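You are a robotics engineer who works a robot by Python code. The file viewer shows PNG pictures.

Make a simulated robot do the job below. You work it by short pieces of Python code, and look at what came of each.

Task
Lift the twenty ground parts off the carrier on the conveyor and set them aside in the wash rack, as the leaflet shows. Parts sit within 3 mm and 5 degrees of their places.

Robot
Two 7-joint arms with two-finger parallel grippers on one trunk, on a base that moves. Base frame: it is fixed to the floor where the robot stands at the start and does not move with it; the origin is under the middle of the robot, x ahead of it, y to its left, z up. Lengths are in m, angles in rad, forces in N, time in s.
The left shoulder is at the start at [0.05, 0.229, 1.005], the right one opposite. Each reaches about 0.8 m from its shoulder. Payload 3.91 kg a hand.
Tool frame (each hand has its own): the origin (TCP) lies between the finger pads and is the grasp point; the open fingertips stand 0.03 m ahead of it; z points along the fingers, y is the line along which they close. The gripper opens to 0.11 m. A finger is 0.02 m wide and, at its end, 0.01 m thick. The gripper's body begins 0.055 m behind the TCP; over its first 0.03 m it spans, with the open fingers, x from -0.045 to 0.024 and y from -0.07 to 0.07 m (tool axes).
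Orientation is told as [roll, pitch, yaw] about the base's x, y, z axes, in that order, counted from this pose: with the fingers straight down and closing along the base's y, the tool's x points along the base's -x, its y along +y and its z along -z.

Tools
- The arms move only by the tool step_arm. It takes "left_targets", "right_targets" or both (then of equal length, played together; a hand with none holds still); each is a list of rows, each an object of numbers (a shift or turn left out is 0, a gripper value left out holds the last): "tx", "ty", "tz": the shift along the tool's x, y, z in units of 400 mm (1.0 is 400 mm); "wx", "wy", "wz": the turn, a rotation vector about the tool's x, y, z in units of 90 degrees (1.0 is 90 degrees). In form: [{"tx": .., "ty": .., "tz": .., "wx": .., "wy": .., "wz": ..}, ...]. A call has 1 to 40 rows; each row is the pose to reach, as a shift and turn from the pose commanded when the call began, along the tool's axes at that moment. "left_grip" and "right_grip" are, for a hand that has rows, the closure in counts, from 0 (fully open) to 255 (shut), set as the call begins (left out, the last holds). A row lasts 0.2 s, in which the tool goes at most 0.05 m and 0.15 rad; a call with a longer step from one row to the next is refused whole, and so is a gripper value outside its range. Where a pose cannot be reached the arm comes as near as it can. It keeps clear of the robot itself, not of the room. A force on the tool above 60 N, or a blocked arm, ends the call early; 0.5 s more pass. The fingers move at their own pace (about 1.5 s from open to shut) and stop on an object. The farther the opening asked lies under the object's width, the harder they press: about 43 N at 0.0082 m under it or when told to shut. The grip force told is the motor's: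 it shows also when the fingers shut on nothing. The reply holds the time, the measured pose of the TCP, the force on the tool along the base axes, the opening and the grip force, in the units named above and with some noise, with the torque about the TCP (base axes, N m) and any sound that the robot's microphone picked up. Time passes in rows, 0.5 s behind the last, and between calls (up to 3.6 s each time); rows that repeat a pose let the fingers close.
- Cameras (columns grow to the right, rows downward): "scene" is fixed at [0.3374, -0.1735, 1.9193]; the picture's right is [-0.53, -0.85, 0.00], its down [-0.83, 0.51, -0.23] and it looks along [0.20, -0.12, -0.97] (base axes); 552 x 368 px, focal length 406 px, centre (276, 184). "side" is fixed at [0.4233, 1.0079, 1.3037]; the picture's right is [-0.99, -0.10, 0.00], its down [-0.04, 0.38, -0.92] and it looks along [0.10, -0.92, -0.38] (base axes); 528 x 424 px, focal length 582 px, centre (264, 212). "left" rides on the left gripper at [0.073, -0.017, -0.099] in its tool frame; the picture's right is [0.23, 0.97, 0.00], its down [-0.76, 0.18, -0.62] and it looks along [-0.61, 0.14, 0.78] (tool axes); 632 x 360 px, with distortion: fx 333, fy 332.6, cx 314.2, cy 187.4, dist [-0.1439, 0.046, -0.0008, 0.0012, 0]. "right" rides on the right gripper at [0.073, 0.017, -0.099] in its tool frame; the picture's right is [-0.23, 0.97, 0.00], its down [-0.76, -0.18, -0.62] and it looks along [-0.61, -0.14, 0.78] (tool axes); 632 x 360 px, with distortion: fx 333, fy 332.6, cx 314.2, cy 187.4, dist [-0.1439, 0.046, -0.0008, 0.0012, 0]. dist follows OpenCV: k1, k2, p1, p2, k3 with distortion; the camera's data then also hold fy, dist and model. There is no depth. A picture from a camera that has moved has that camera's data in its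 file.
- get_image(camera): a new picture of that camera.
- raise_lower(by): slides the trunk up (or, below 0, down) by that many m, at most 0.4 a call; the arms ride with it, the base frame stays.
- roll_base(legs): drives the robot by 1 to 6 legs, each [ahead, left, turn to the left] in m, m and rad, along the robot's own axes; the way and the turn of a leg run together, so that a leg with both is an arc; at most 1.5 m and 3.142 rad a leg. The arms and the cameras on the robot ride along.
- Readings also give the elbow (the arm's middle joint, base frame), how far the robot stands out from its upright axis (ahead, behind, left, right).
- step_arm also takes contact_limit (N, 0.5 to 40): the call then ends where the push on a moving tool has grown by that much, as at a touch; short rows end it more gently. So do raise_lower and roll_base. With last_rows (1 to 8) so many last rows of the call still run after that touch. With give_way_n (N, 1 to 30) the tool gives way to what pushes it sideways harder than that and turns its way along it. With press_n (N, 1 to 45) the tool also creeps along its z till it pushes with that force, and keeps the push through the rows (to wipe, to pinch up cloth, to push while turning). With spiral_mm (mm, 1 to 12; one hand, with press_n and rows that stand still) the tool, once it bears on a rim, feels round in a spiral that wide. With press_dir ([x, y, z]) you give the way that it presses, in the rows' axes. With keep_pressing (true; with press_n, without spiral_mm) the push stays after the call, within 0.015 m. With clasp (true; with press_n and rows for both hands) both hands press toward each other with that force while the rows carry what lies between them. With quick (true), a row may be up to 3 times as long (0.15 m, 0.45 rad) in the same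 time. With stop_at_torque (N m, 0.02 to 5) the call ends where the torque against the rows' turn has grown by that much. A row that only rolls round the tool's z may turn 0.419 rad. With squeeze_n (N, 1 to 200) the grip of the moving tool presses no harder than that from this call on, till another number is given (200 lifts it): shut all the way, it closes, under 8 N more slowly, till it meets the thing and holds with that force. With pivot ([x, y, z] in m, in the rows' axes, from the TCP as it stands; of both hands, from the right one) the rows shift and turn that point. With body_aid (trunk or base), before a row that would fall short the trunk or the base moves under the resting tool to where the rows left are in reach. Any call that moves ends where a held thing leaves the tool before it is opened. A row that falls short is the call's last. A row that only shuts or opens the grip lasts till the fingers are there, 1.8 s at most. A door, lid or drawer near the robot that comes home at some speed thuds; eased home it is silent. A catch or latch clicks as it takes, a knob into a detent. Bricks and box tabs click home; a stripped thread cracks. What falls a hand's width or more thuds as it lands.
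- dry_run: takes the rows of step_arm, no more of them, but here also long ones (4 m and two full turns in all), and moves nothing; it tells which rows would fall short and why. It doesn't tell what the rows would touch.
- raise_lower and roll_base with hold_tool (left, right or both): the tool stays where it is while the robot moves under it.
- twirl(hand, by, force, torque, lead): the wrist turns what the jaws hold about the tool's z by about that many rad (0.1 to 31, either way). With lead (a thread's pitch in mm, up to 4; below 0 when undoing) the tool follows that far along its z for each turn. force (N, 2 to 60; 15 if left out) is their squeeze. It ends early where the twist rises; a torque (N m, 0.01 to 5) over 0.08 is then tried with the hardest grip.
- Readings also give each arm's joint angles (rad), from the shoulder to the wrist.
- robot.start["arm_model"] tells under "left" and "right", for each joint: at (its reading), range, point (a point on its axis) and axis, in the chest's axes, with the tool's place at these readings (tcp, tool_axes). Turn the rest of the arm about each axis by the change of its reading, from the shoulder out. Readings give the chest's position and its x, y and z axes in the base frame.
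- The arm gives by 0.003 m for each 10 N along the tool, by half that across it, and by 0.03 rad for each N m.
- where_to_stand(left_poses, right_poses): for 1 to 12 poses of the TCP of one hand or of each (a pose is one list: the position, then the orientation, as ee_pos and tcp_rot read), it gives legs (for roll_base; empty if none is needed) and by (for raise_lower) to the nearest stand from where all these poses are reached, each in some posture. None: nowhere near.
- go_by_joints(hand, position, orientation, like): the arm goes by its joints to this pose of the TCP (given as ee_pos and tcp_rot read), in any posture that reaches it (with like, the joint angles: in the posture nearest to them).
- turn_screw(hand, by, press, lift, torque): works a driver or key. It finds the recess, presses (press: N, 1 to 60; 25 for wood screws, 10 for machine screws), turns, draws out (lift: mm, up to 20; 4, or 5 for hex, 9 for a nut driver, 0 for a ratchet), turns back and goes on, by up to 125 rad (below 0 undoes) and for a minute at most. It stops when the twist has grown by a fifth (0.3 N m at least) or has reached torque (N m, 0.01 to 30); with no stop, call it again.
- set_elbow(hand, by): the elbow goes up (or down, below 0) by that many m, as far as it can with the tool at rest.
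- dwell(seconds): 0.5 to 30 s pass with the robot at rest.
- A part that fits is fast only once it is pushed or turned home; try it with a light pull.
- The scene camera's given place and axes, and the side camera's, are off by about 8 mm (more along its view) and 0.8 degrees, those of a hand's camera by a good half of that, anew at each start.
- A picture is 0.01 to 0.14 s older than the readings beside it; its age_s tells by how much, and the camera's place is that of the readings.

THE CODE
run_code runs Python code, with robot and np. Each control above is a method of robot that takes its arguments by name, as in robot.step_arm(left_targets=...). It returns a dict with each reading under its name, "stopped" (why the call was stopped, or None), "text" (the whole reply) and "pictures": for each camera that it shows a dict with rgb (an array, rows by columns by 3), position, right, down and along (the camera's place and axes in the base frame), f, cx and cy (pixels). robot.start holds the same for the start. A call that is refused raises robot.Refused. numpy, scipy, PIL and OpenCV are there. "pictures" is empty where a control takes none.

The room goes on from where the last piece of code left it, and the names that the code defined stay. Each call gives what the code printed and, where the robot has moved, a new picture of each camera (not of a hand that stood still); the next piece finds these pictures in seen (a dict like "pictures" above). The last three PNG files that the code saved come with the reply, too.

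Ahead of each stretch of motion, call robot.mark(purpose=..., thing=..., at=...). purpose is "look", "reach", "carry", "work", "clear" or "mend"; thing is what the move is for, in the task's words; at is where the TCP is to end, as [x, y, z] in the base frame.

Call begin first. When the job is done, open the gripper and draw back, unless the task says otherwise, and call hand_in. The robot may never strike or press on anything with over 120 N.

Request:
begin()

```text
The code runs in /workdir/runs/start0.
time_s: 0.0
left_ee_pos: [0.4048, 0.0999, 1.0545]
left_tcp_rot: [0.0, 0.0, 0.001]
left_force: [-0.3, 0.1, -0.7]
left_wrist_torque: [-0.01, -0.01, -0.03]
left_width: 0.1098
left_gripper_force: 0.1
left_joint angles: [1.932, 0.475, -1.253, 1.632, -1.185, 2.011, -1.845]
left_elbow: [0.3139, 0.3552, 1.1088]
right_ee_pos: [0.3468, -0.2309, 1.0384]
right_tcp_rot: [-0.001, 0.0, 0.0]
right_force: [0.2, 0.4, -0.3]
right_wrist_torque: [-0.01, -0.03, -0.01]
right_width: 0.1102
right_gripper_force: 0.0
right_joint angles: [2.005, 0.951, -1.312, 1.967, -1.059, 2.011, -1.974]
right_elbow: [0.226, -0.4716, 1.0908]
trunk travel left (down, up): [-0.225, 0.278]
robot x, y, heading: [0.0003, 0.0014, 0.0]
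stands out: [0.449, 0.295, 0.421, 0.537]
chest position: [-0.0001, -0.0001, 1.0051]
chest axes: [[1.0, 0.0, 0.0], [0.0, 1.0, 0.0], [0.0, 0.0, 1.0]]
at 0 s; pictures: scene, right, left, side
```

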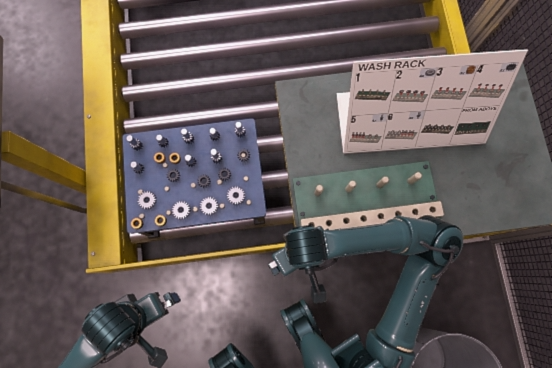

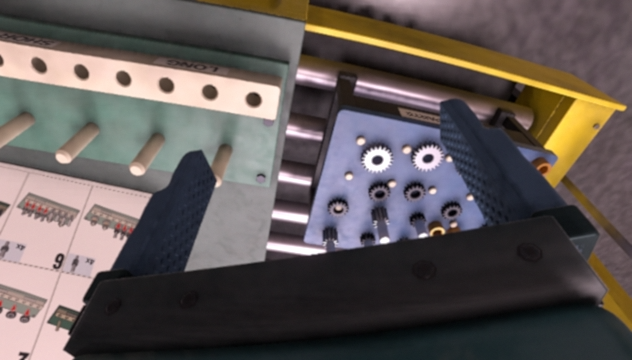

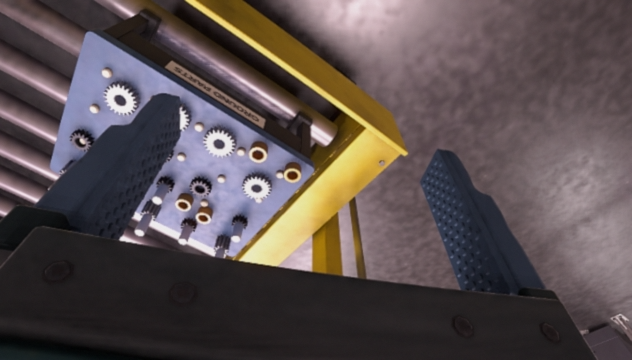

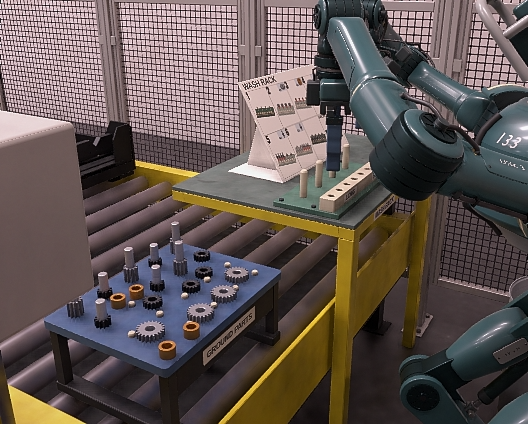

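```python
from PIL import Image
import cv2, os
print(robot.start.keys())
print(robot.start['arm_model'])
for k,p in robot.start['pictures'].items():
    print(k,{a:(b if a!='rgb' else b.shape) for a,b in p.items()})
def up(img,box,s,name):
    x0,y0,x1,y1=box
    c=cv2.resize(img[y0:y1,x0:x1],None,fx=s,fy=s,interpolation=cv2.INTER_CUBIC)
    Image.fromarray(c).save(name)
P=robot.start['pictures']
up(P['scene']['rgb'],(330,40,535,165),7,'a.png')
up(P['scene']['rgb'],(110,105,280,245),7,'b.png')
up(P['side']['rgb'],(30,200,300,400),5,'c.png')
```

```text
dict_keys(['stopped', 'text', 'time_s', 'left_ee_pos', 'left_tcp_rot', 'left_force', 'left_wrist_torque', 'left_width', 'left_gripper_force', 'left_joint angles', 'left_elbow', 'right_ee_pos', 'right_tcp_rot', 'right_force', 'right_wrist_torque', 'right_width', 'right_gripper_force', 'right_joint angles', 'right_elbow', 'trunk travel left (down, up)', 'robot x, y, heading', 'stands out', 'chest position', 'chest axes', 'pictures', 'arm_model'])
{'left': {'at': [1.93156, 0.47386, -1.25332, 1.63153, -1.18508, 2.00992, -1.84411], 'range': [[-1.15192, 2.96706], [-0.40143, 2.56563], [-2.56563, 2.56563], [0.03491, 2.51327], [-2.86234, 2.86234], [-2.00713, 2.00713], [-3.00197, 3.00197]], 'point': [[0.05, 0.1646, 0.0], [0.05, 0.229, 0.0], [0.1274, 0.2714, 0.0292], [0.314, 0.3536, 0.1063], [0.3544, 0.278, 0.1539], [0.4043, 0.1002, 0.2407], [0.4043, 0.1002, 0.1857]], 'axis': [[0.0, -1.0, 0.0], [-0.353, 0.0, 0.9356], [-0.8325, -0.4563, -0.3141], [0.4686, -0.2778, -0.8386], [-0.2443, 0.8715, -0.4252], [0.9629, 0.27, 0.0001], [-0.0001, 0.0, 1.0]], 'slides': [False, False, False, False, False, False, False], 'tcp': [0.4043, 0.1002, 0.0507], 'tool_axes': [[-1.0, -0.0001, -0.0001], [-0.0001, 1.0, 0.0], [0.0001, 0.0, -1.0]]}, 'right': {'at':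 [2.00573, 0.95068, -1.31231, 1.96734, -1.05872, 2.00992, -1.97414], 'range': [[-1.15192, 2.96706], [-0.40143, 2.56563], [-2.56563, 2.56563], [0.03491, 2.51327], [-2.86234, 2.86234], [-2.00713, 2.00713], [-3.00197, 3.00197]], 'point': [[0.05, -0.1646, 0.0], [0.05, -0.229, 0.0], [0.099, -0.3047, 0.0228], [0.2255, -0.47, 0.0872], [0.274, -0.4008, 0.1369], [0.3465, -0.231, 0.2236], [0.3465, -0.231, 0.1686]], 'axis': [[0.0, -1.0, 0.0], [0.4214, 0.0, -0.9069], [0.527, -0.8138, 0.2449], [-0.5961, -0.1486, 0.7891], [0.3553, 0.8325, 0.4251], [-0.9198, 0.3925, 0.0001], [-0.0001, 0.0, -1.0]], 'slides': [False, False, False, False, False, False, False], 'tcp': [0.3464, -0.231, 0.0336], 'tool_axes': [[-1.0, 0.0, 0.0001], [0.0, 1.0, 0.0], [-0.0001, 0.0, -1.0]]}}
scene {'position': array([ 0.3374, -0.1735,  1.9193]), 'right': array([-0.5257, -0.8507,  0.    ]), 'down': array([-0.8278,  0.5115, -0.2305]), 'along': array([ 0.1961, -0.1212, -0.9731]), 'f': 405.6, 'cx': 276.0, 'cy': 184.0, 'age_s': 0.068, 'rgb': (368, 552, 3)}
right {'position': array([ 0.2728, -0.2142,  1.1362]), 'right': array([2.274e-01, 9.738e-01, 6.000e-04]), 'down': array([ 0.7621, -0.1784,  0.6225]), 'along': array([ 0.6063, -0.141 , -0.7826]), 'f': 333.0, 'cx': 314.2, 'cy': 187.4, 'fy': 332.6, 'dist': array([-0.1439,  0.046 , -0.0008,  0.0012,  0.    ]), 'model': 'radial', 'age_s': 0.033, 'rgb': (360, 632, 3)}
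left {'position': array([0.3316, 0.0837, 1.1548]), 'right': array([-0.2269,  0.9739, -0.0012]), 'down': array([0.7616, 0.1782, 0.623 ]), 'along': array([ 0.607 ,  0.1405, -0.7822]), 'f': 333.0, 'cx': 314.2, 'cy': 187.4, 'fy': 332.6, 'dist': array([-0.1439,  0.046 , -0.0008,  0.0012,  0.    ]), 'model': 'radial', 'age_s': 0.046, 'rgb': (360, 632, 3)}
side {'position': array([0.4233, 1.0079, 1.3037]), 'right': array([-0.9945, -0.1048,  0.    ]), 'down': array([-0.0399,  0.3786, -0.9247]), 'along': array([ 0.0969, -0.9196, -0.3807]), 'f': 582.5, 'cx': 264.0, 'cy': 212.0, 'age_s': 0.079, 'rgb': (424, 528, 3)}
at 0 s; pictures: a.png, b.png, c.png
```

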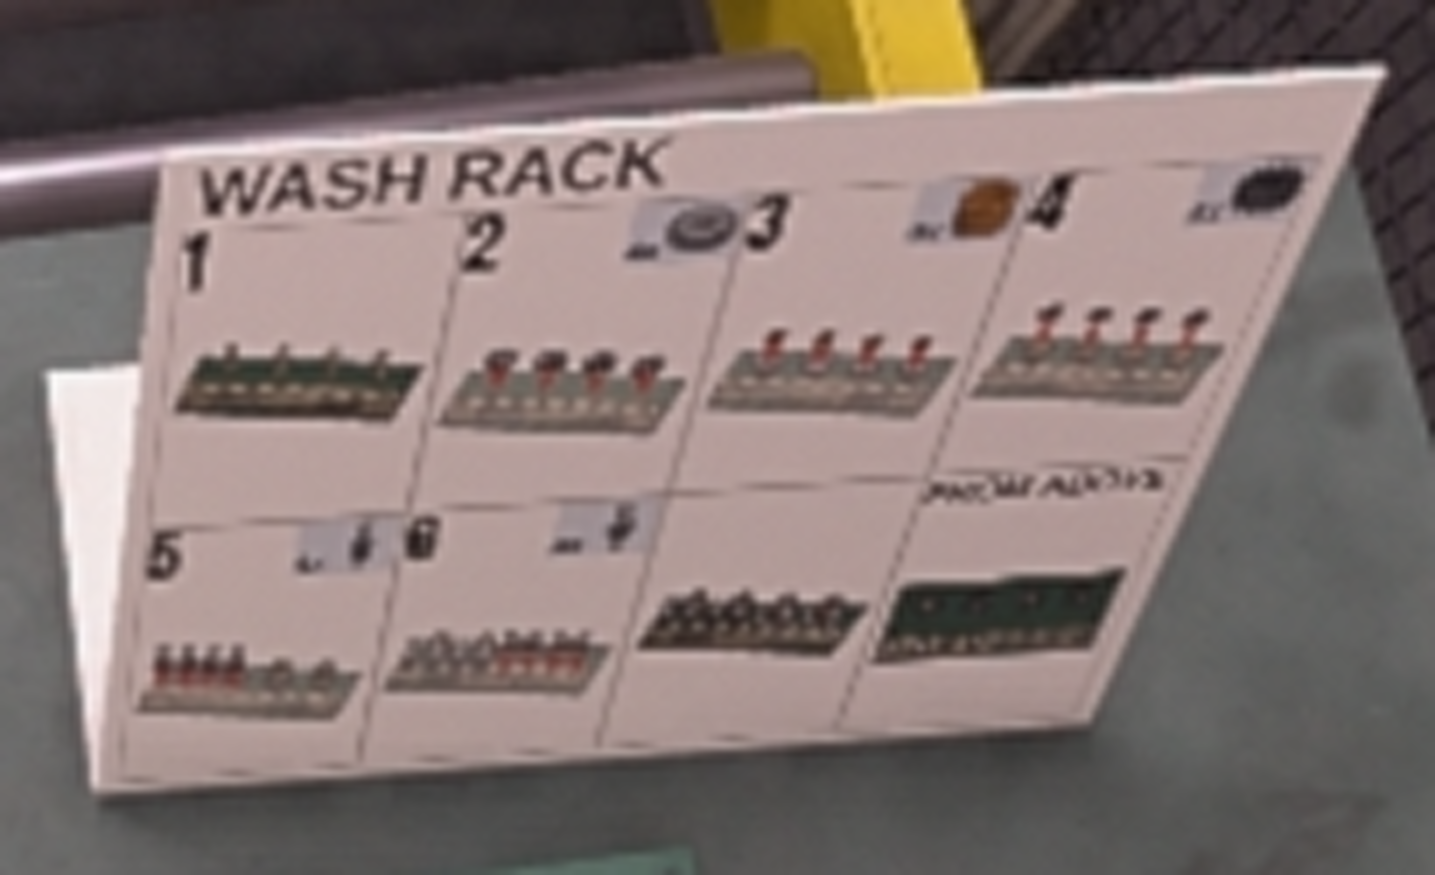

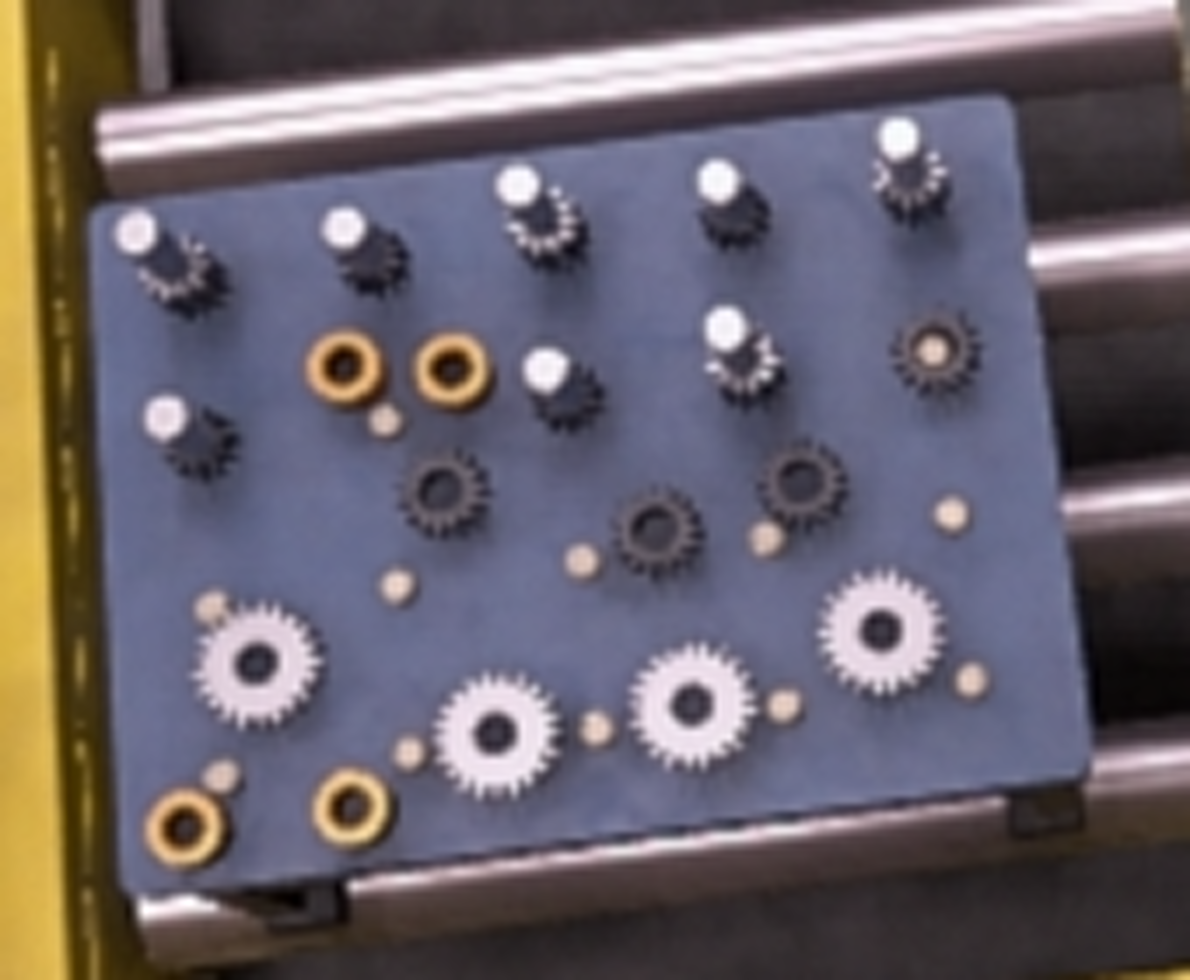

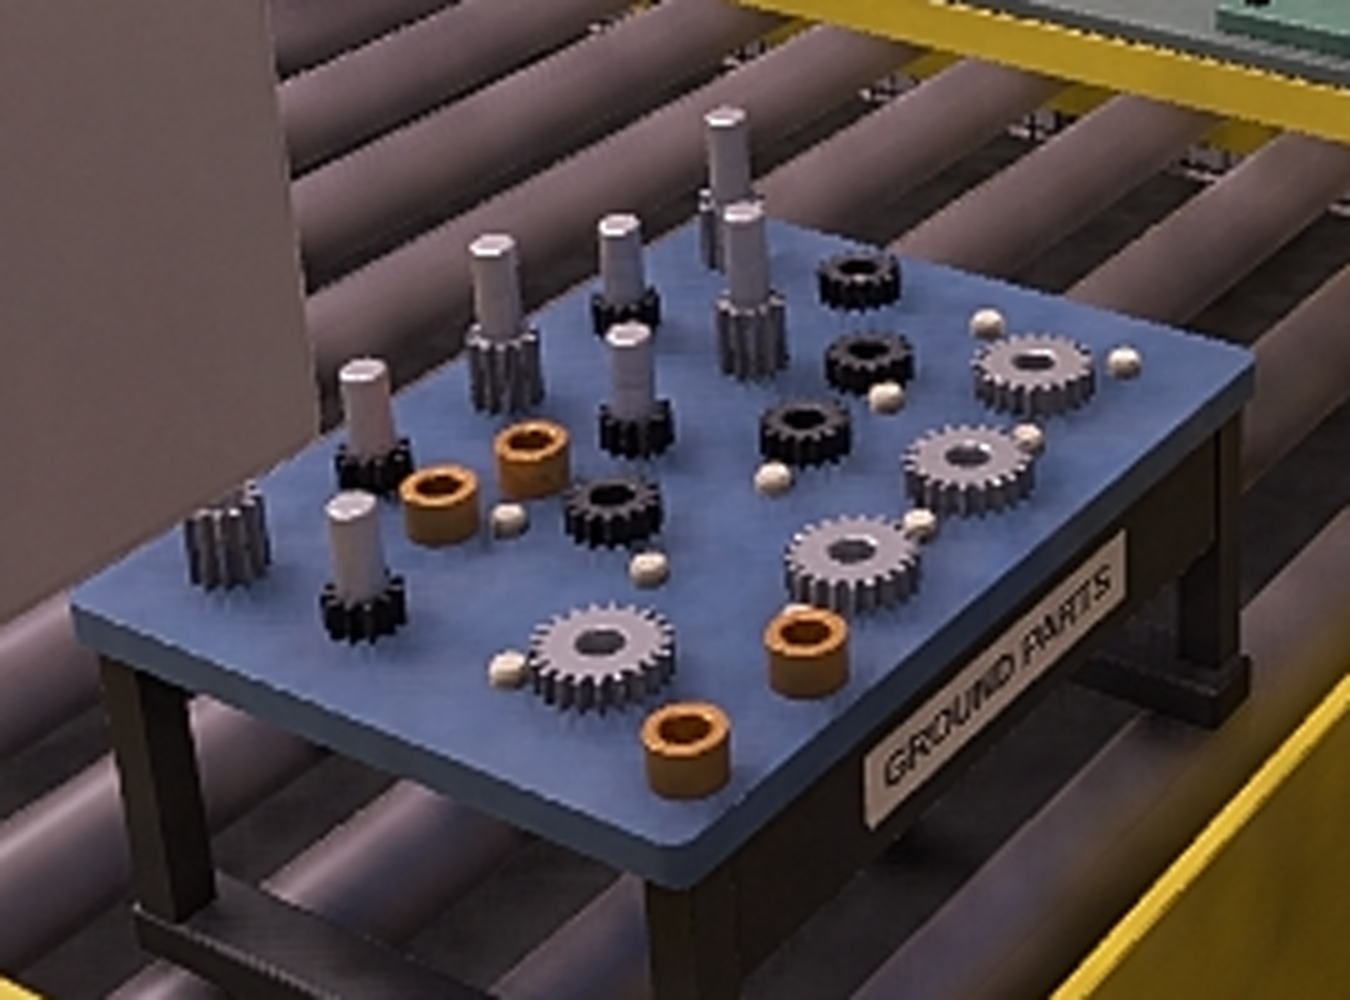

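```python
def avg(cam,n=12):
    ps=[]
    for i in range(n):
        r=robot.get_image(camera=cam)
        ps.append(r['pictures'][cam])
    p=dict(ps[-1]); p['rgb']=np.mean([q['rgb'].astype(float) for q in ps],0).round().astype(np.uint8)
    return p
r=robot.get_image(camera='scene'); print(r['text'], r.keys())
A={c:avg(c) for c in ['scene','side','left','right']}
print(robot.get_image(camera='scene')['text'])
up(A['right']['rgb'],(0,0,320,360),4,'a.png')
up(A['side']['rgb'],(220,50,400,230),7,'b.png')
up(A['scene']['rgb'],(280,140,460,250),7,'c.png')
```

```text
taken dict_keys(['stopped', 'text', 'taken', 'pictures'])
taken
at 0 s; pictures: a.png, b.png, c.png
```

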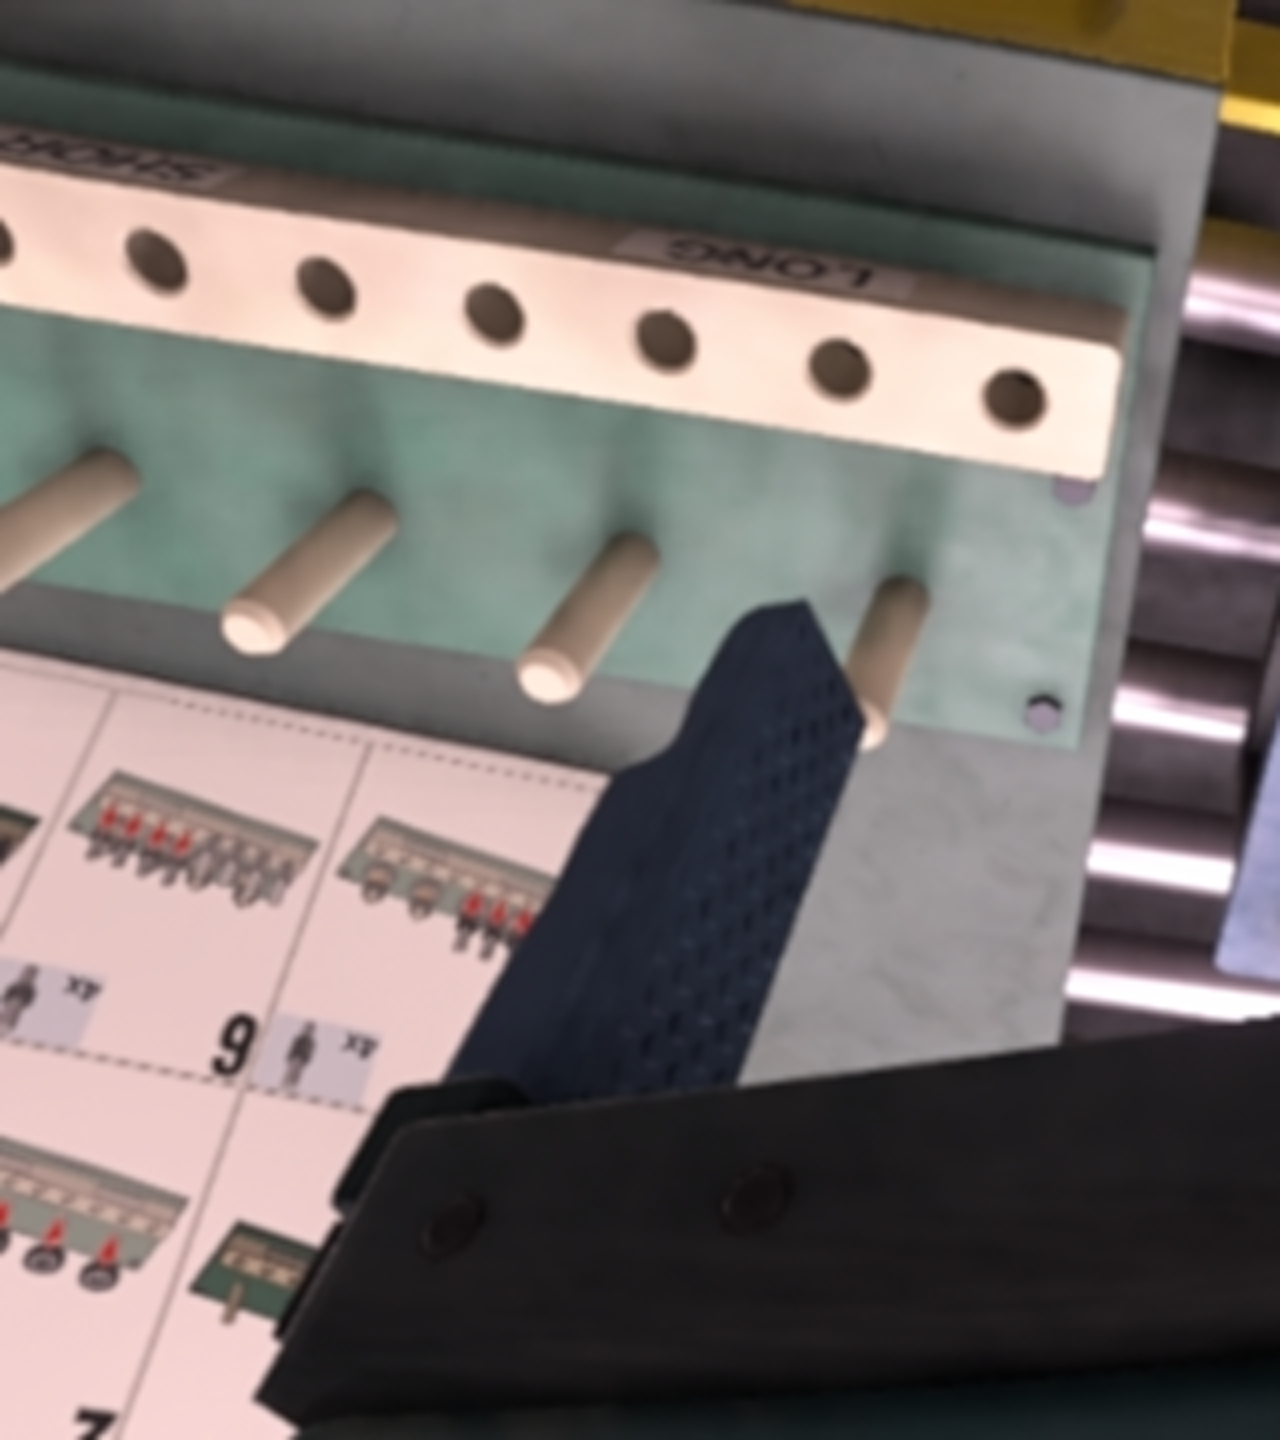

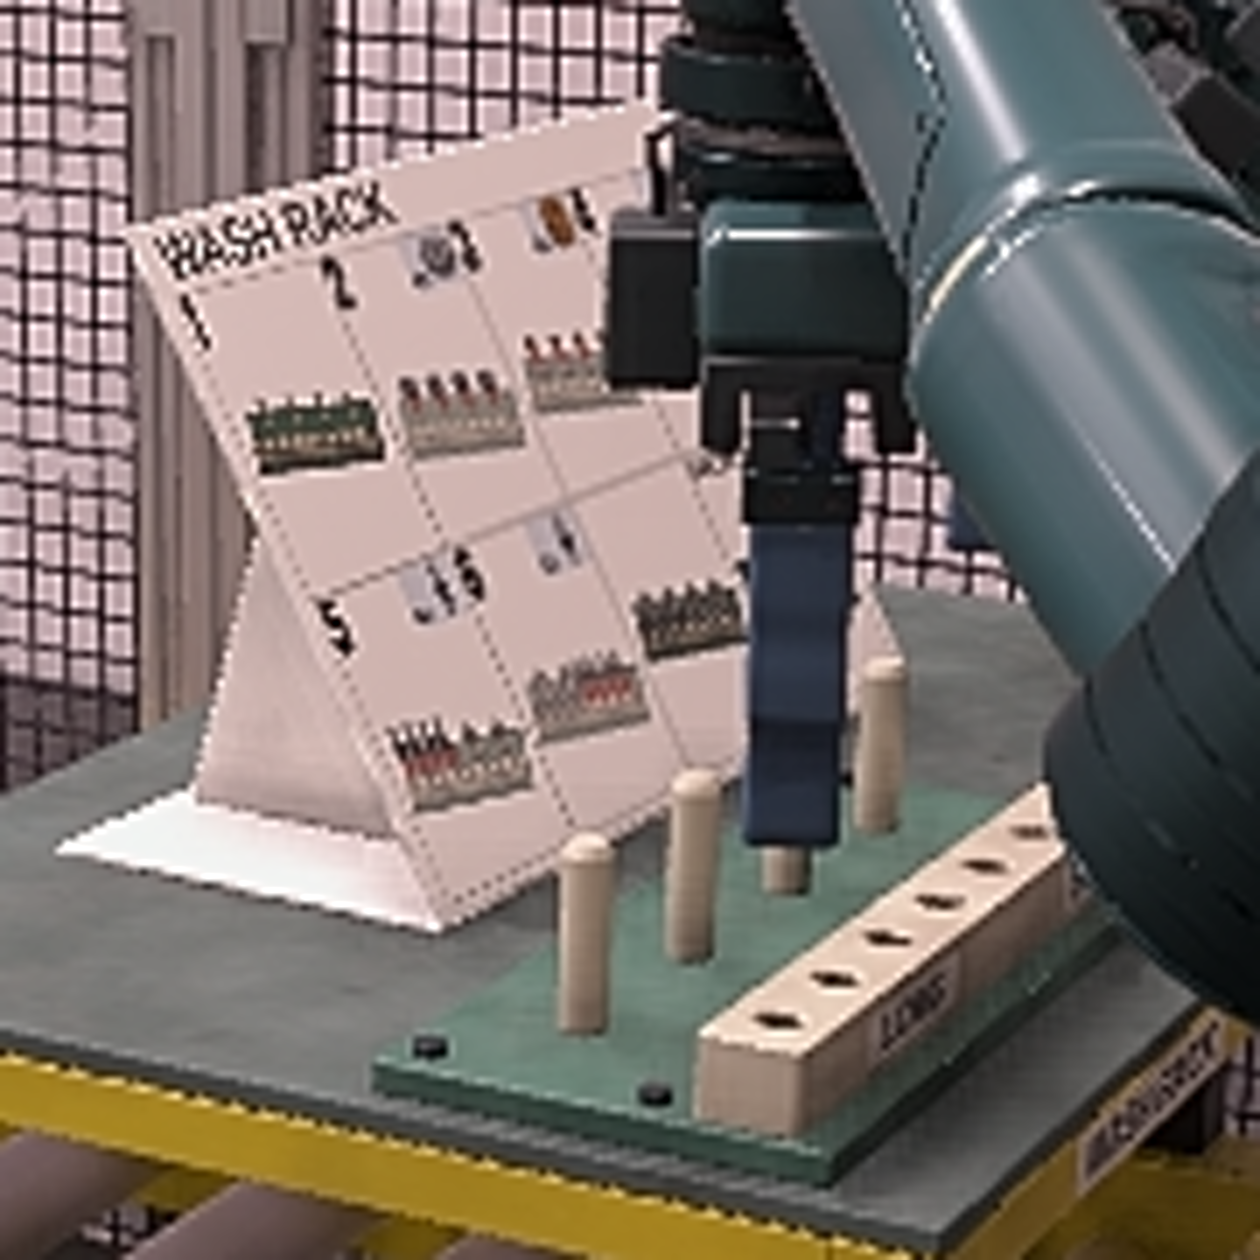

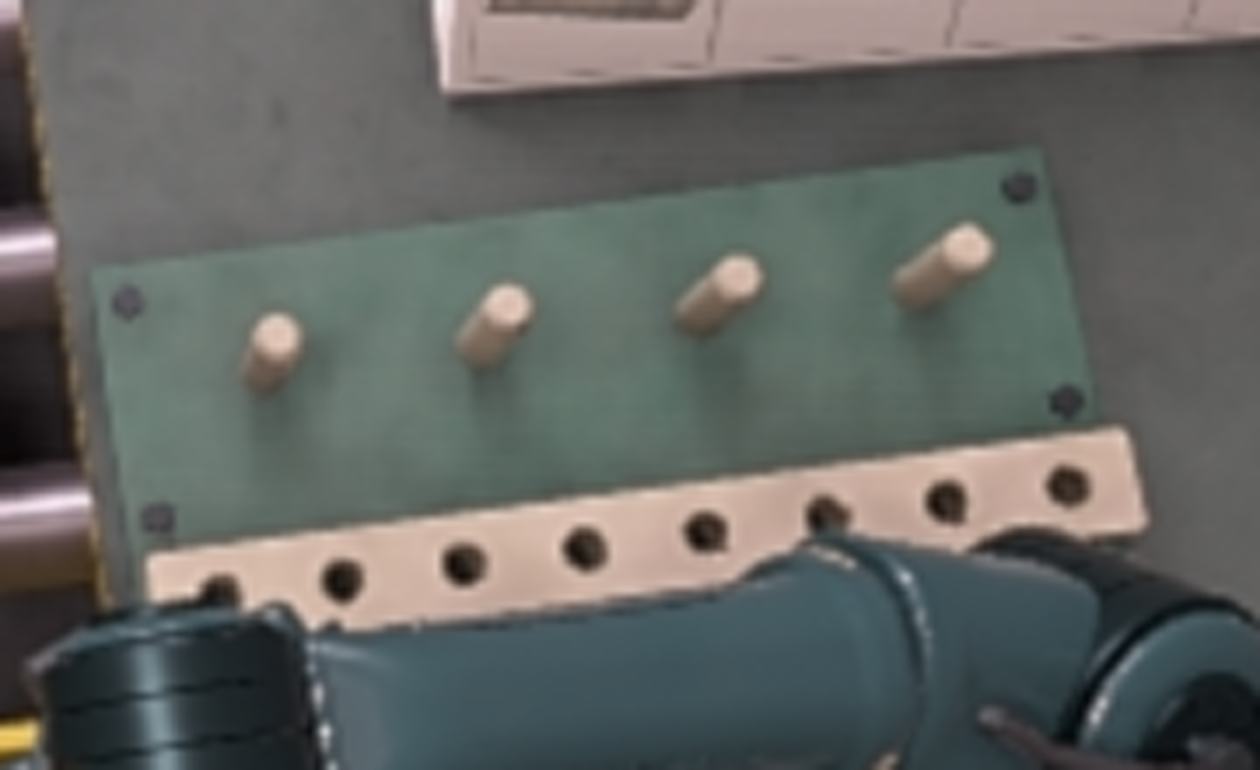

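```python
def ray(p,u,v):
    fy=p.get('fy',p['f'])
    if 'dist' in p:
        K=np.array([[p['f'],0,p['cx']],[0,fy,p['cy']],[0,0,1]])
        x,y=cv2.undistortPointsIter(np.array([[[u,v]]],float),K,np.array(p['dist'],float),None,None,(cv2.TERM_CRITERIA_COUNT|cv2.TERM_CRITERIA_EPS,50,1e-9))[0,0]
    else:
        x,y=(u-p['cx'])/p['f'],(v-p['cy'])/fy
    d=p['right']*x+p['down']*y+p['along']
    return np.array(p['position']),d/np.linalg.norm(d)
def proj(p,X):
    X=np.atleast_2d(X)-p['position']
    z=X@p['along']; x=X@p['right']/z; y=X@p['down']/z
    if 'dist' in p:
        k1,k2,p1,p2,k3=p['dist']; r2=x*x+y*y; f=1+k1*r2+k2*r2*r2+k3*r2**3
        x,y=x*f+2*p1*x*y+p2*(r2+2*x*x), y*f+p1*(r2+2*y*y)+2*p2*x*y
    return np.stack([p['f']*x+p['cx'],p.get('fy',p['f'])*y+p['cy']],1)
def tri(obs):
    M=np.zeros((3,3));b=np.zeros(3);rs=[ray(*o) for o in obs]
    for o,d in rs:
        Q=np.eye(3)-np.outer(d,d);M+=Q;b+=Q@o
    X=np.linalg.solve(M,b)
    return X,[round(float(np.linalg.norm(np.cross(X-o,d))),4) for o,d in rs]
def onz(p,u,v,z):
    o,d=ray(p,u,v);return o+d*(z-o[2])/d[2]
np.set_printoptions(precision=4,suppress=True,linewidth=160)
S,D,L,R=A['scene'],A['side'],A['left'],A['right']
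print('post1 top',tri([(S,280+277/7,140+337/7),(D,220+587/7,50+845/7)]))
print('post2 top',tri([(S,280+510/7,140+306/7),(D,220+697/7,50+780/7),(R,548/4,682/4)]))
print('post4 top',tri([(S,280+968/7,140+247/7),(D,220+884/7,50+665/7)]))
print('hole2',tri([(S,280+342/7,140+581/7),(D,220+833/7,50+978/7),(R,839/4,369/4)]))
print('hole5',tri([(S,280+705/7,140+532/7),(D,220+985/7,50+864/7),(R,326/4,288/4)]))
print('screw',tri([(S,280+127/7,140+302/7),(D,220+430/7,50+1045/7),(R,1043/4,715/4)]))
print('G4',tri([(S,110+882/7,105+630/7),(D,30+1035/5,200+360/5),(R,377,159),(L,121,99)]))
print('G1',tri([(S,110+256/7,105+663/7),(D,30+600/5,200+642/5),(L,256,187)]))
print('B1',tri([(S,110+185/7,105+827/7),(D,30+686/5,200+728/5),(L,292,174)]))
print('L top',tri([(S,110+898/7,105+138/7),(D,30+725/5,200+117/5)]))
up(A['left']['rgb'],(40,20,340,280),5,'a.png')
up(A['right']['rgb'],(290,60,580,260),5,'b.png')
up(A['right']['rgb'][::-1,::-1],(632-170,0,632,200),7,'c.png')
```

```text
post1 top (array([ 0.4764, -0.403 ,  0.8383]), [0.0063, 0.0063])
post2 top (array([ 0.439 , -0.4795,  0.8343]), [0.011, 0.0087, 0.0126])
post4 top (array([ 0.3637, -0.6539,  0.838 ]), [0.0066, 0.0066])
hole2 (array([ 0.3848, -0.3686,  0.7985]), [0.0125, 0.0056, 0.0128])
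hole5 (array([ 0.3249, -0.5049,  0.7948]), [0.0114, 0.0079, 0.0136])
screw (array([ 0.5294, -0.3619,  0.7706]), [0.013, 0.0064, 0.0128])
G4 (array([ 0.6182, -0.1911,  0.6487]), [0.0171, 0.0054, 0.0121, 0.0057])
G1 (array([0.7583, 0.0538, 0.6451]), [0.0114, 0.0063, 0.0108])
B1 (array([0.706 , 0.1157, 0.652 ]), [0.0125, 0.0058, 0.0118])
L top (array([ 0.7992, -0.324 ,  0.7133]), [0.0075, 0.0075])
at 0 s; pictures: a.png, b.png, c.png
```

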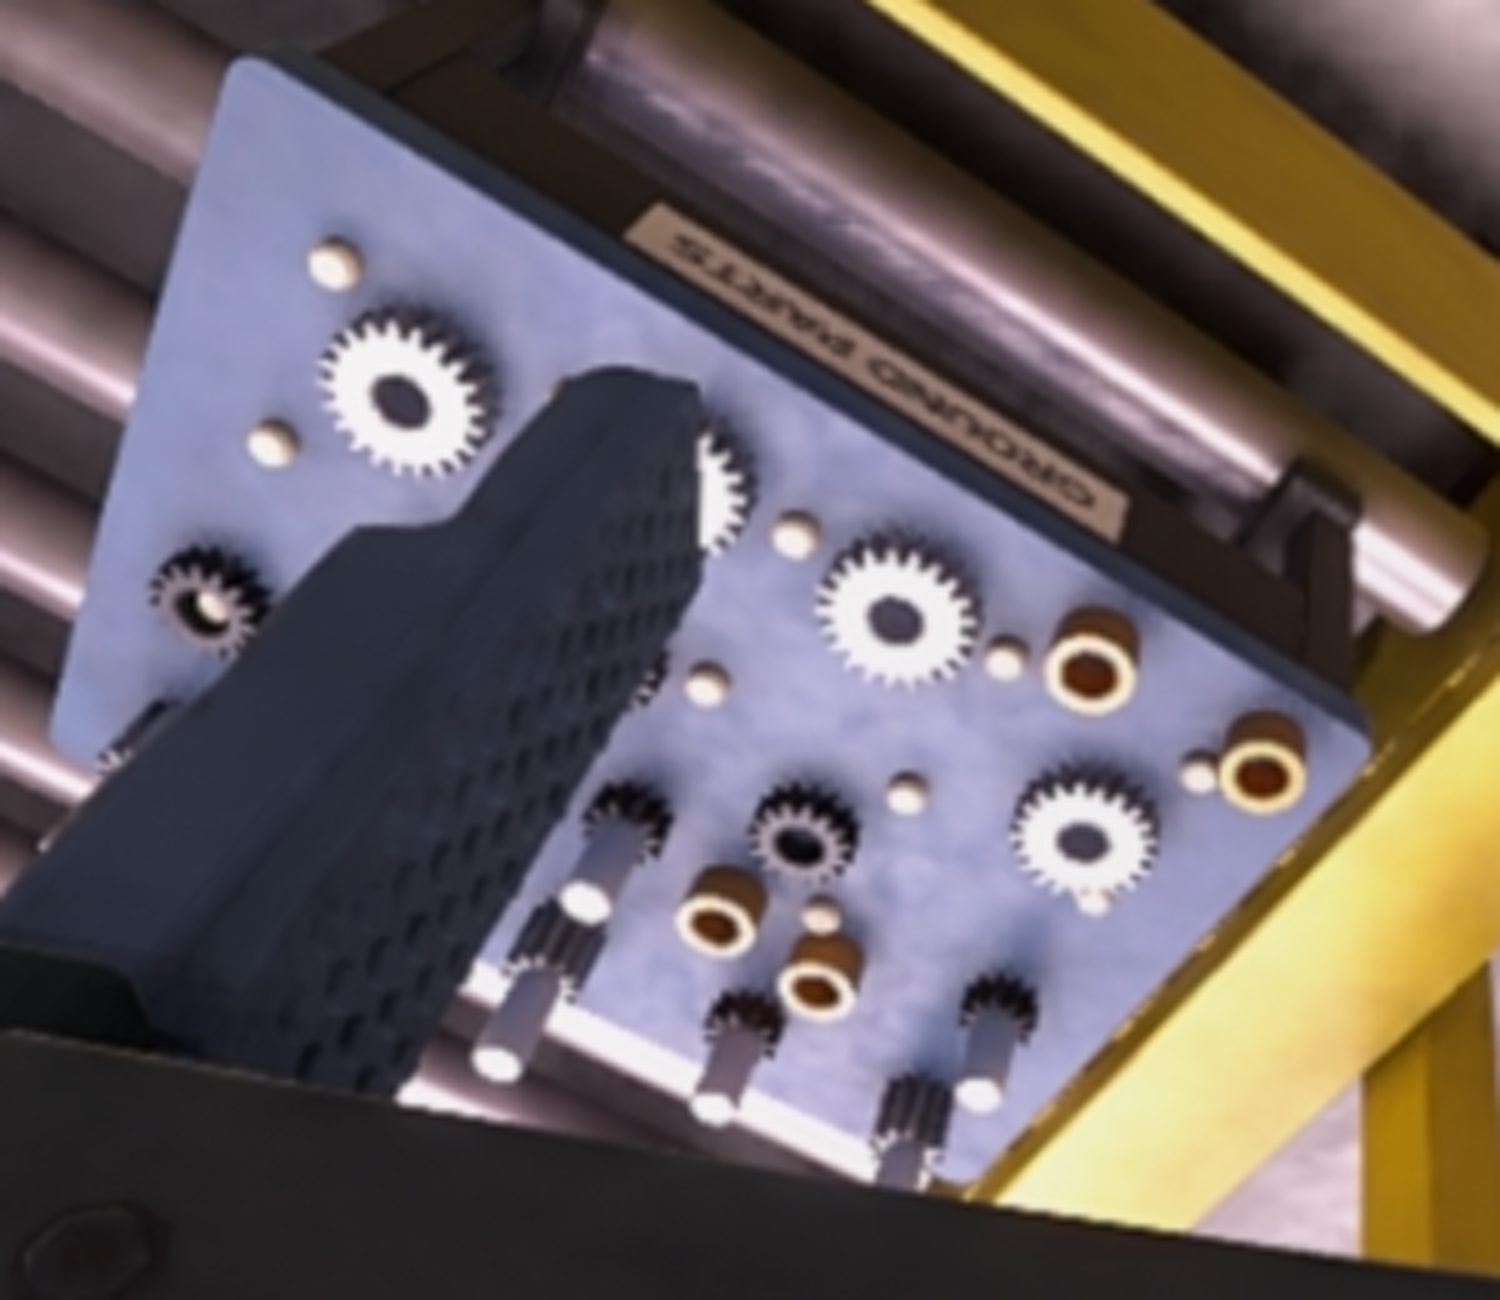

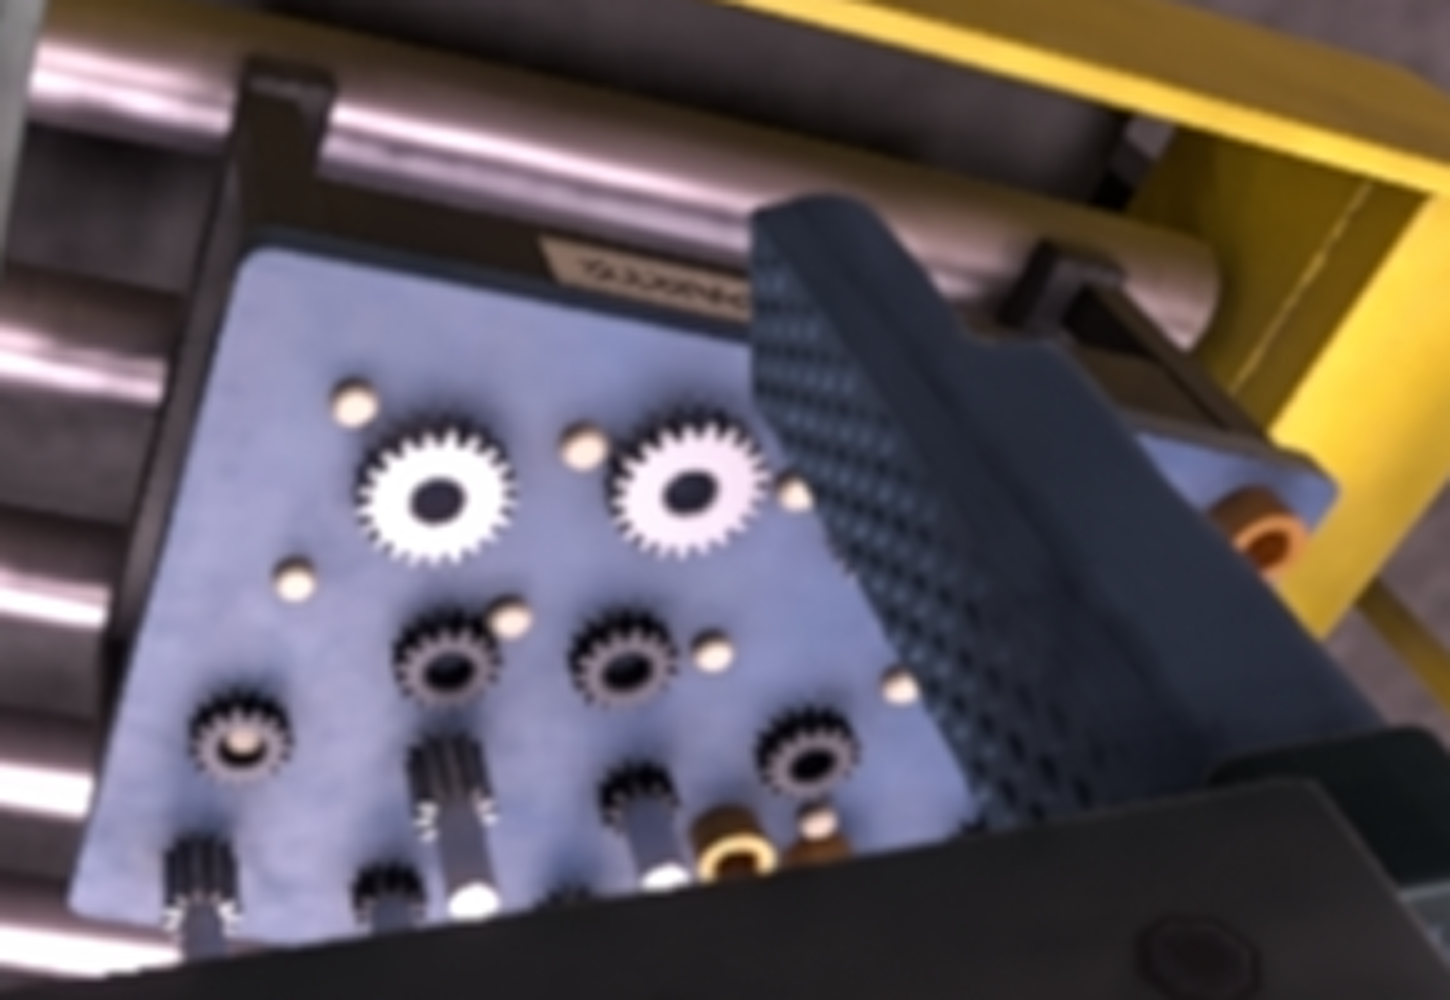

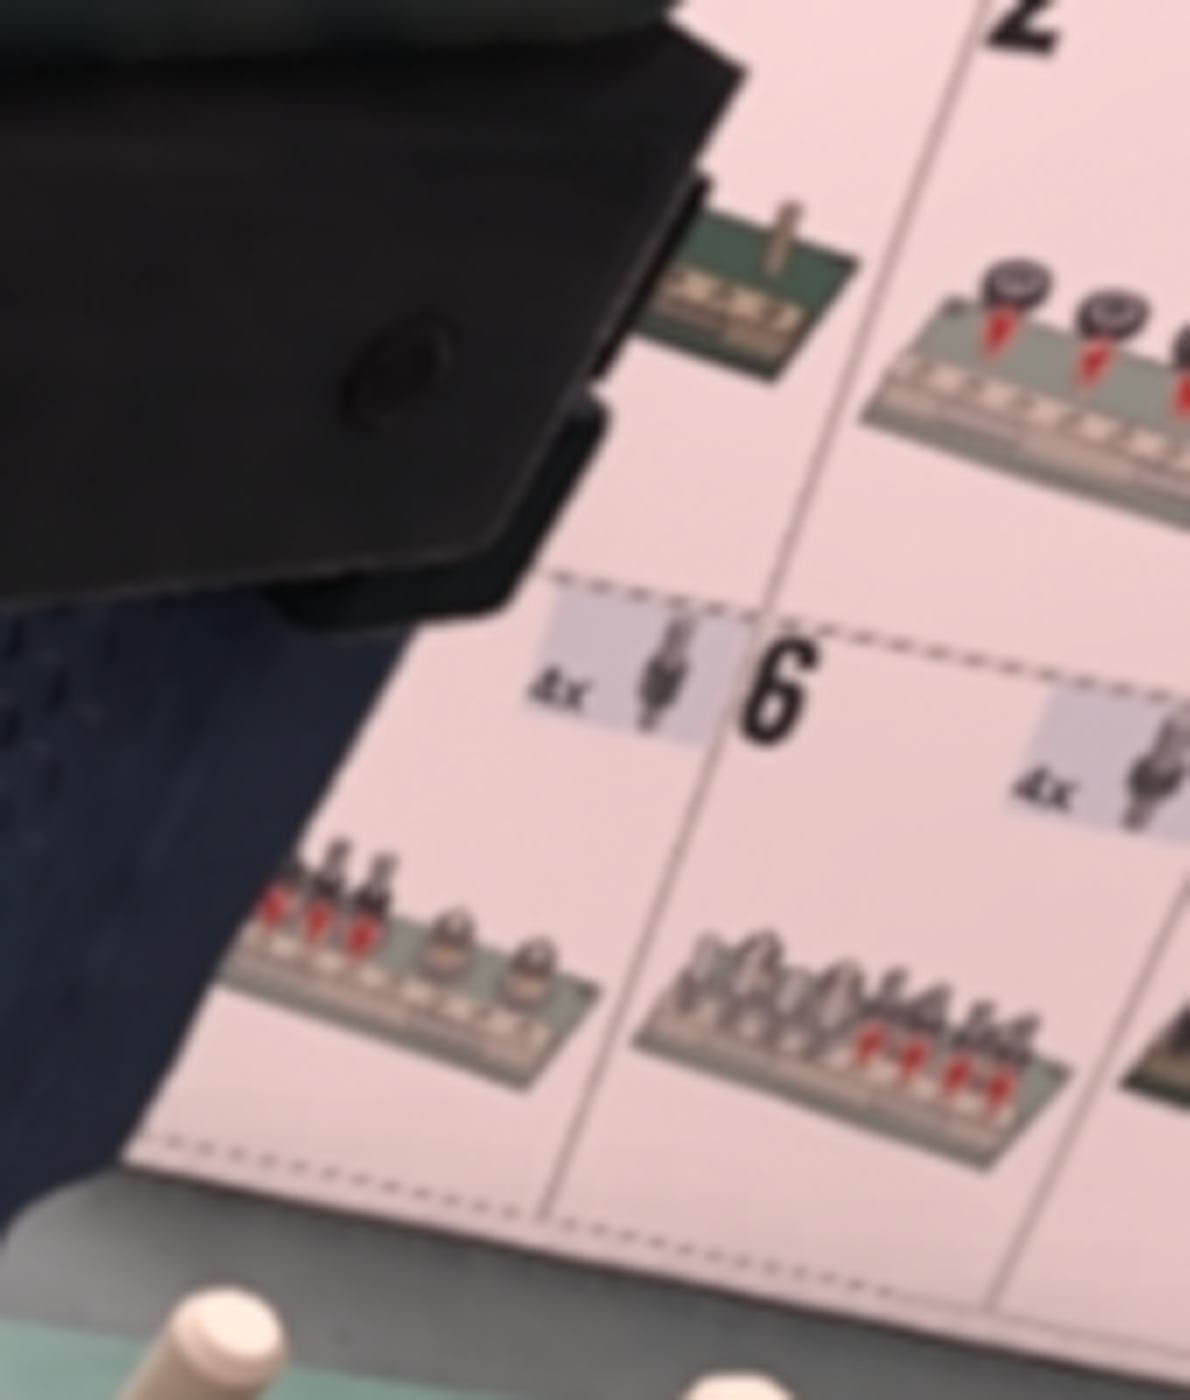

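```python
from scipy.optimize import least_squares
from scipy.spatial.transform import Rotation as Rot
def cv(d,x0,y0,s): return {k:(x0+a/s,y0+b/s) for k,(a,b) in d.items()}
oS=cv(dict(G1=(256,663),G2=(496,735),G3=(692,705),G4=(882,630),B1=(185,827),B2=(351,808),B3=(344,369),B4=(452,371),S1=(441,491),S2=(655,528),S3=(800,481),S4=(934,349),L1=(136,232),L2=(518,186),L3=(726,328),L4=(898,138),T1=(165,416),T2=(343,228),T3=(546,369),T4=(717,181),p1=(222,776),p2=(409,752),p3=(596,729),p4=(785,705),p5=(971,679),p6=(211,607),p7=(397,586),p8=(582,561),p9=(766,538),p10=(952,514),p11=(385,420),p12=(934,349)),110,105,7)
oS.update(cv(dict(P1=(277,337),P2=(510,306),P3=(739,276),P4=(968,247),H2=(342,581),H3=(464,565),H4=(585,549),H5=(705,532),H7=(946,501),H8=(1068,486),sA=(127,302),sB=(157,519),sC=(1019,187),sD=(1066,402)),280,140,7))
oD=cv(dict(G1=(600,642),G2=(850,550),G3=(968,456),G4=(1035,360),B1=(686,728),B2=(806,630),B3=(440,486),B4=(531,440),S1=(612,495),S2=(805,418),S3=(869,350),S4=(859,267),L2=(492,244),L3=(743,211),L4=(725,117),T1=(350,503),T2=(363,369),T3=(628,333),T4=(620,224),p6=(507,668),p7=(649,567),p8=(773,478),p9=(886,397),p10=(987,323),p5=(1124,362),p4=(1029,437),p3=(919,523),p11=(508,519)),30,200,5)
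oD.update(cv(dict(P1=(587,845),P2=(697,780),P4=(884,665),H1=(779,1020),H2=(833,978),H3=(886,938),H4=(937,901),H5=(985,864),H6=(1030,831),sA=(430,1045),sB=(655,1091)),220,50,7))
oL=cv(dict(G4=(405,400),G2=(899,620),G1=(1083,842),B2=(1090,675),B1=(1262,778),B4=(716,926),B3=(816,989),S1=(800,845),p5=(335,264),p10=(273,443),p3=(796,535),p2=(1005,657),p8=(706,684),p7=(908,793),p11=(821,914),T3=(586,902),L2=(496,1062),T2=(712,1107),T1=(977,1095)),40,20,5)
oR=cv(dict(G4=(437,500),G3=(690,492),S3=(448,670),S2=(625,668),S1=(810,763),S4=(241,742),p5=(354,404),p4=(584,447),p10=(295,581),p9=(510,619),p8=(714,652),L3=(473,901)),290,60,5)
oR.update(cv(dict(H1=(1015,399),H2=(839,369),H3=(666,341),H4=(495,314),H5=(326,288),H6=(157,261),P2=(548,682),P3=(250,632),sA=(1043,715)),0,0,4))
def adj(p,d):
    # d: shift (3) and turn (3) in the camera's own axes
    M=np.stack([p['right'],p['down'],p['along']],1)
    q=dict(p); q['position']=p['position']+M@d[:3]
    M2=M@Rot.from_rotvec(d[3:]).as_matrix()
    q['right'],q['down'],q['along']=M2.T
    return q
views=[('scene',S,oS),('side',D,oD),('left',L,oL),('right',R,oR)]
z0=dict(G=.648,B=.657,S=.648,L=.713,T=.70,p=.643,P=.838,H=.797,s=.77)
names=sorted(set(oS)|set(oD)|set(oR)); cls=list(z0); cams=['scene','side','left','right']
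def unpack(x):
    C={c:x[6*i:6*i+6] for i,c in enumerate(cams)}
    Z=dict(zip(cls,x[24:24+len(cls)])); xy=x[24+len(cls):].reshape(-1,2)
    return C,Z,{n:np.r_[xy[i],Z[n[0]]] for i,n in enumerate(names)}
def res(x):
    C,Z,X=unpack(x); r=[]
    for c,p,o in views:
        q=adj(p,C[c]); r.append(((proj(q,np.array([X[n] for n in o]))-np.array(list(o.values())))/0.35).ravel())
    for c in cams:
        k=1 if c in('scene','side') else .55
        r.append(C[c]/(k*np.array([.005,.005,.008,.008,.008,.008])))
    return np.concatenate(r)
x0=np.r_[np.zeros(24),list(z0.values()),np.ravel([onz(S,*oS[n],z0[n[0]])[:2] if n in oS else onz(R,*oR[n],z0[n[0]])[:2] for n in names])]
sol=least_squares(res,x0,loss='soft_l1'); C,Z,X=unpack(sol.x)
print(np.sqrt(np.mean(sol.fun**2))); print(C); print(Z)
d=X['H1']-X['H8']; TH=np.arctan2(d[1],d[0])-np.pi/2; print('TH',TH,np.linalg.norm(d)/7,np.linalg.norm(X['P1']-X['P4'])/3)
U=np.array([np.cos(TH),np.sin(TH),0]);W=np.array([-np.sin(TH),np.cos(TH),0])
for n in names: print(n,X[n],'uw',round(X[n]@U,4),round(X[n]@W,4))
Sc,Dc=adj(S,C['scene']),adj(D,C['side'])
up(S['rgb'],(0,0,552,368),3,'a.png'); up(D['rgb'],(0,0,528,424),3,'b.png')
```

```text
0.4621517205899527
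{'scene': array([-0.0026,  0.0014,  0.0064, -0.0194, -0.007 ,  0.0039]), 'side': array([ 0.0008,  0.0009, -0.0033,  0.    ,  0.0003,  0.0037]), 'left': array([-0.0003,  0.0004,  0.0035, -0.0022,  0.0001,  0.0033]), 'right': array([-0.0014,  0.0003, -0.0073, -0.0036,  0.0001, -0.0057])}
{'G': np.float64(0.6562742476387833), 'B': np.float64(0.6625855976891345), 'S': np.float64(0.6559403763627194), 'L': np.float64(0.7224317101478008), 'T': np.float64(0.6977781914408707), 'p': np.float64(0.6464846142648238), 'P': np.float64(0.8443274715454425), 'H': np.float64(0.8053446942393757), 's': np.float64(0.7778360887489003)}
TH -0.4274493631832883 0.04796001379666875 0.08983970011880814
B1 [0.6973 0.1271 0.6626] uw 0.5819 0.4047
B2 [0.6665 0.0597 0.6626] uw 0.5818 0.3307
B3 [ 0.8461 -0.0335  0.6626] uw 0.7839 0.3203
B4 [ 0.8194 -0.0749  0.6626] uw 0.7768 0.2715
G1 [0.7479 0.0662 0.6563] uw 0.6532 0.3703
G2 [ 0.663  -0.0095  0.6563] uw 0.6073 0.2662
G3 [ 0.6278 -0.0912  0.6563] uw 0.6091 0.1773
G4 [ 0.6118 -0.1802  0.6563] uw 0.6314 0.0896
H1 [ 0.3979 -0.3124  0.8053] uw 0.4916 -0.1194
H2 [ 0.3781 -0.3562  0.8053] uw 0.4918 -0.1674
H3 [ 0.3585 -0.3996  0.8053] uw 0.4919 -0.215
H4 [ 0.3387 -0.443   0.8053] uw 0.4919 -0.2627
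H5 [ 0.319  -0.4866  0.8053] uw 0.492 -0.3106
H6 [ 0.2992 -0.5301  0.8053] uw 0.492 -0.3583
H7 [ 0.2792 -0.5739  0.8053] uw 0.492 -0.4065
H8 [ 0.2588 -0.6179  0.8053] uw 0.4916 -0.4551
L1 [0.9251 0.0081 0.7224] uw 0.8385 0.3909
L2 [ 0.8547 -0.1455  0.7224] uw 0.8381 0.2219
L3 [ 0.7488 -0.1907  0.7224] uw 0.7605 0.1369
L4 [ 0.7845 -0.2993  0.7224] uw 0.838 0.0529
P1 [ 0.4678 -0.3797  0.8443] uw 0.5831 -0.1515
P2 [ 0.4313 -0.4618  0.8443] uw 0.5839 -0.2415
P3 [ 0.394  -0.5437  0.8443] uw 0.5839 -0.3314
P4 [ 0.3564 -0.6251  0.8443] uw 0.5835 -0.4211
S1 [ 0.7744 -0.043   0.6559] uw 0.7226 0.2819
S2 [ 0.7064 -0.1173  0.6559] uw 0.6915 0.1861
S3 [ 0.691  -0.1845  0.6559] uw 0.7053 0.1185
S4 [ 0.7121 -0.2687  0.6559] uw 0.7594 0.0507
T1 [0.8545 0.0406 0.6978] uw 0.7608 0.3912
T2 [ 0.8895 -0.0683  0.6978] uw 0.8378 0.3066
T3 [ 0.784  -0.113   0.6978] uw 0.7603 0.2222
T4 [ 0.8189 -0.2224  0.6978] uw 0.8374 0.1371
p1 [0.7135 0.1054 0.6465] uw 0.6056 0.3917
p10 [ 0.6433 -0.2355  0.6465] uw 0.683 0.0524
p11 [ 0.8191 -0.036   0.6465] uw 0.7603 0.3068
p12 [ 0.7152 -0.269   0.6465] uw 0.7623 0.0517
p2 [0.6773 0.0279 0.6465] uw 0.6048 0.3061
p3 [ 0.6424 -0.049   0.6465] uw 0.6049 0.2217
p4 [ 0.607  -0.1261  0.6465] uw 0.6047 0.1369
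p5 [ 0.5725 -0.2035  0.6465] uw 0.6054 0.0522
p6 [0.7844 0.0733 0.6465] uw 0.6835 0.3919
p7 [ 0.7479 -0.0036  0.6465] uw 0.6821 0.3068
p8 [ 0.7133 -0.0809  0.6465] uw 0.6827 0.2221
p9 [ 0.6786 -0.158   0.6465] uw 0.6831 0.1375
sA [ 0.5212 -0.349   0.7778] uw 0.619 -0.1015
sB [ 0.4394 -0.3109  0.7778] uw 0.5288 -0.1007
sC [ 0.3676 -0.6861  0.7778] uw 0.6189 -0.472
sD [ 0.2849 -0.6488  0.7778] uw 0.5282 -0.4724
at 0 s; pictures: a.png, b.png
```

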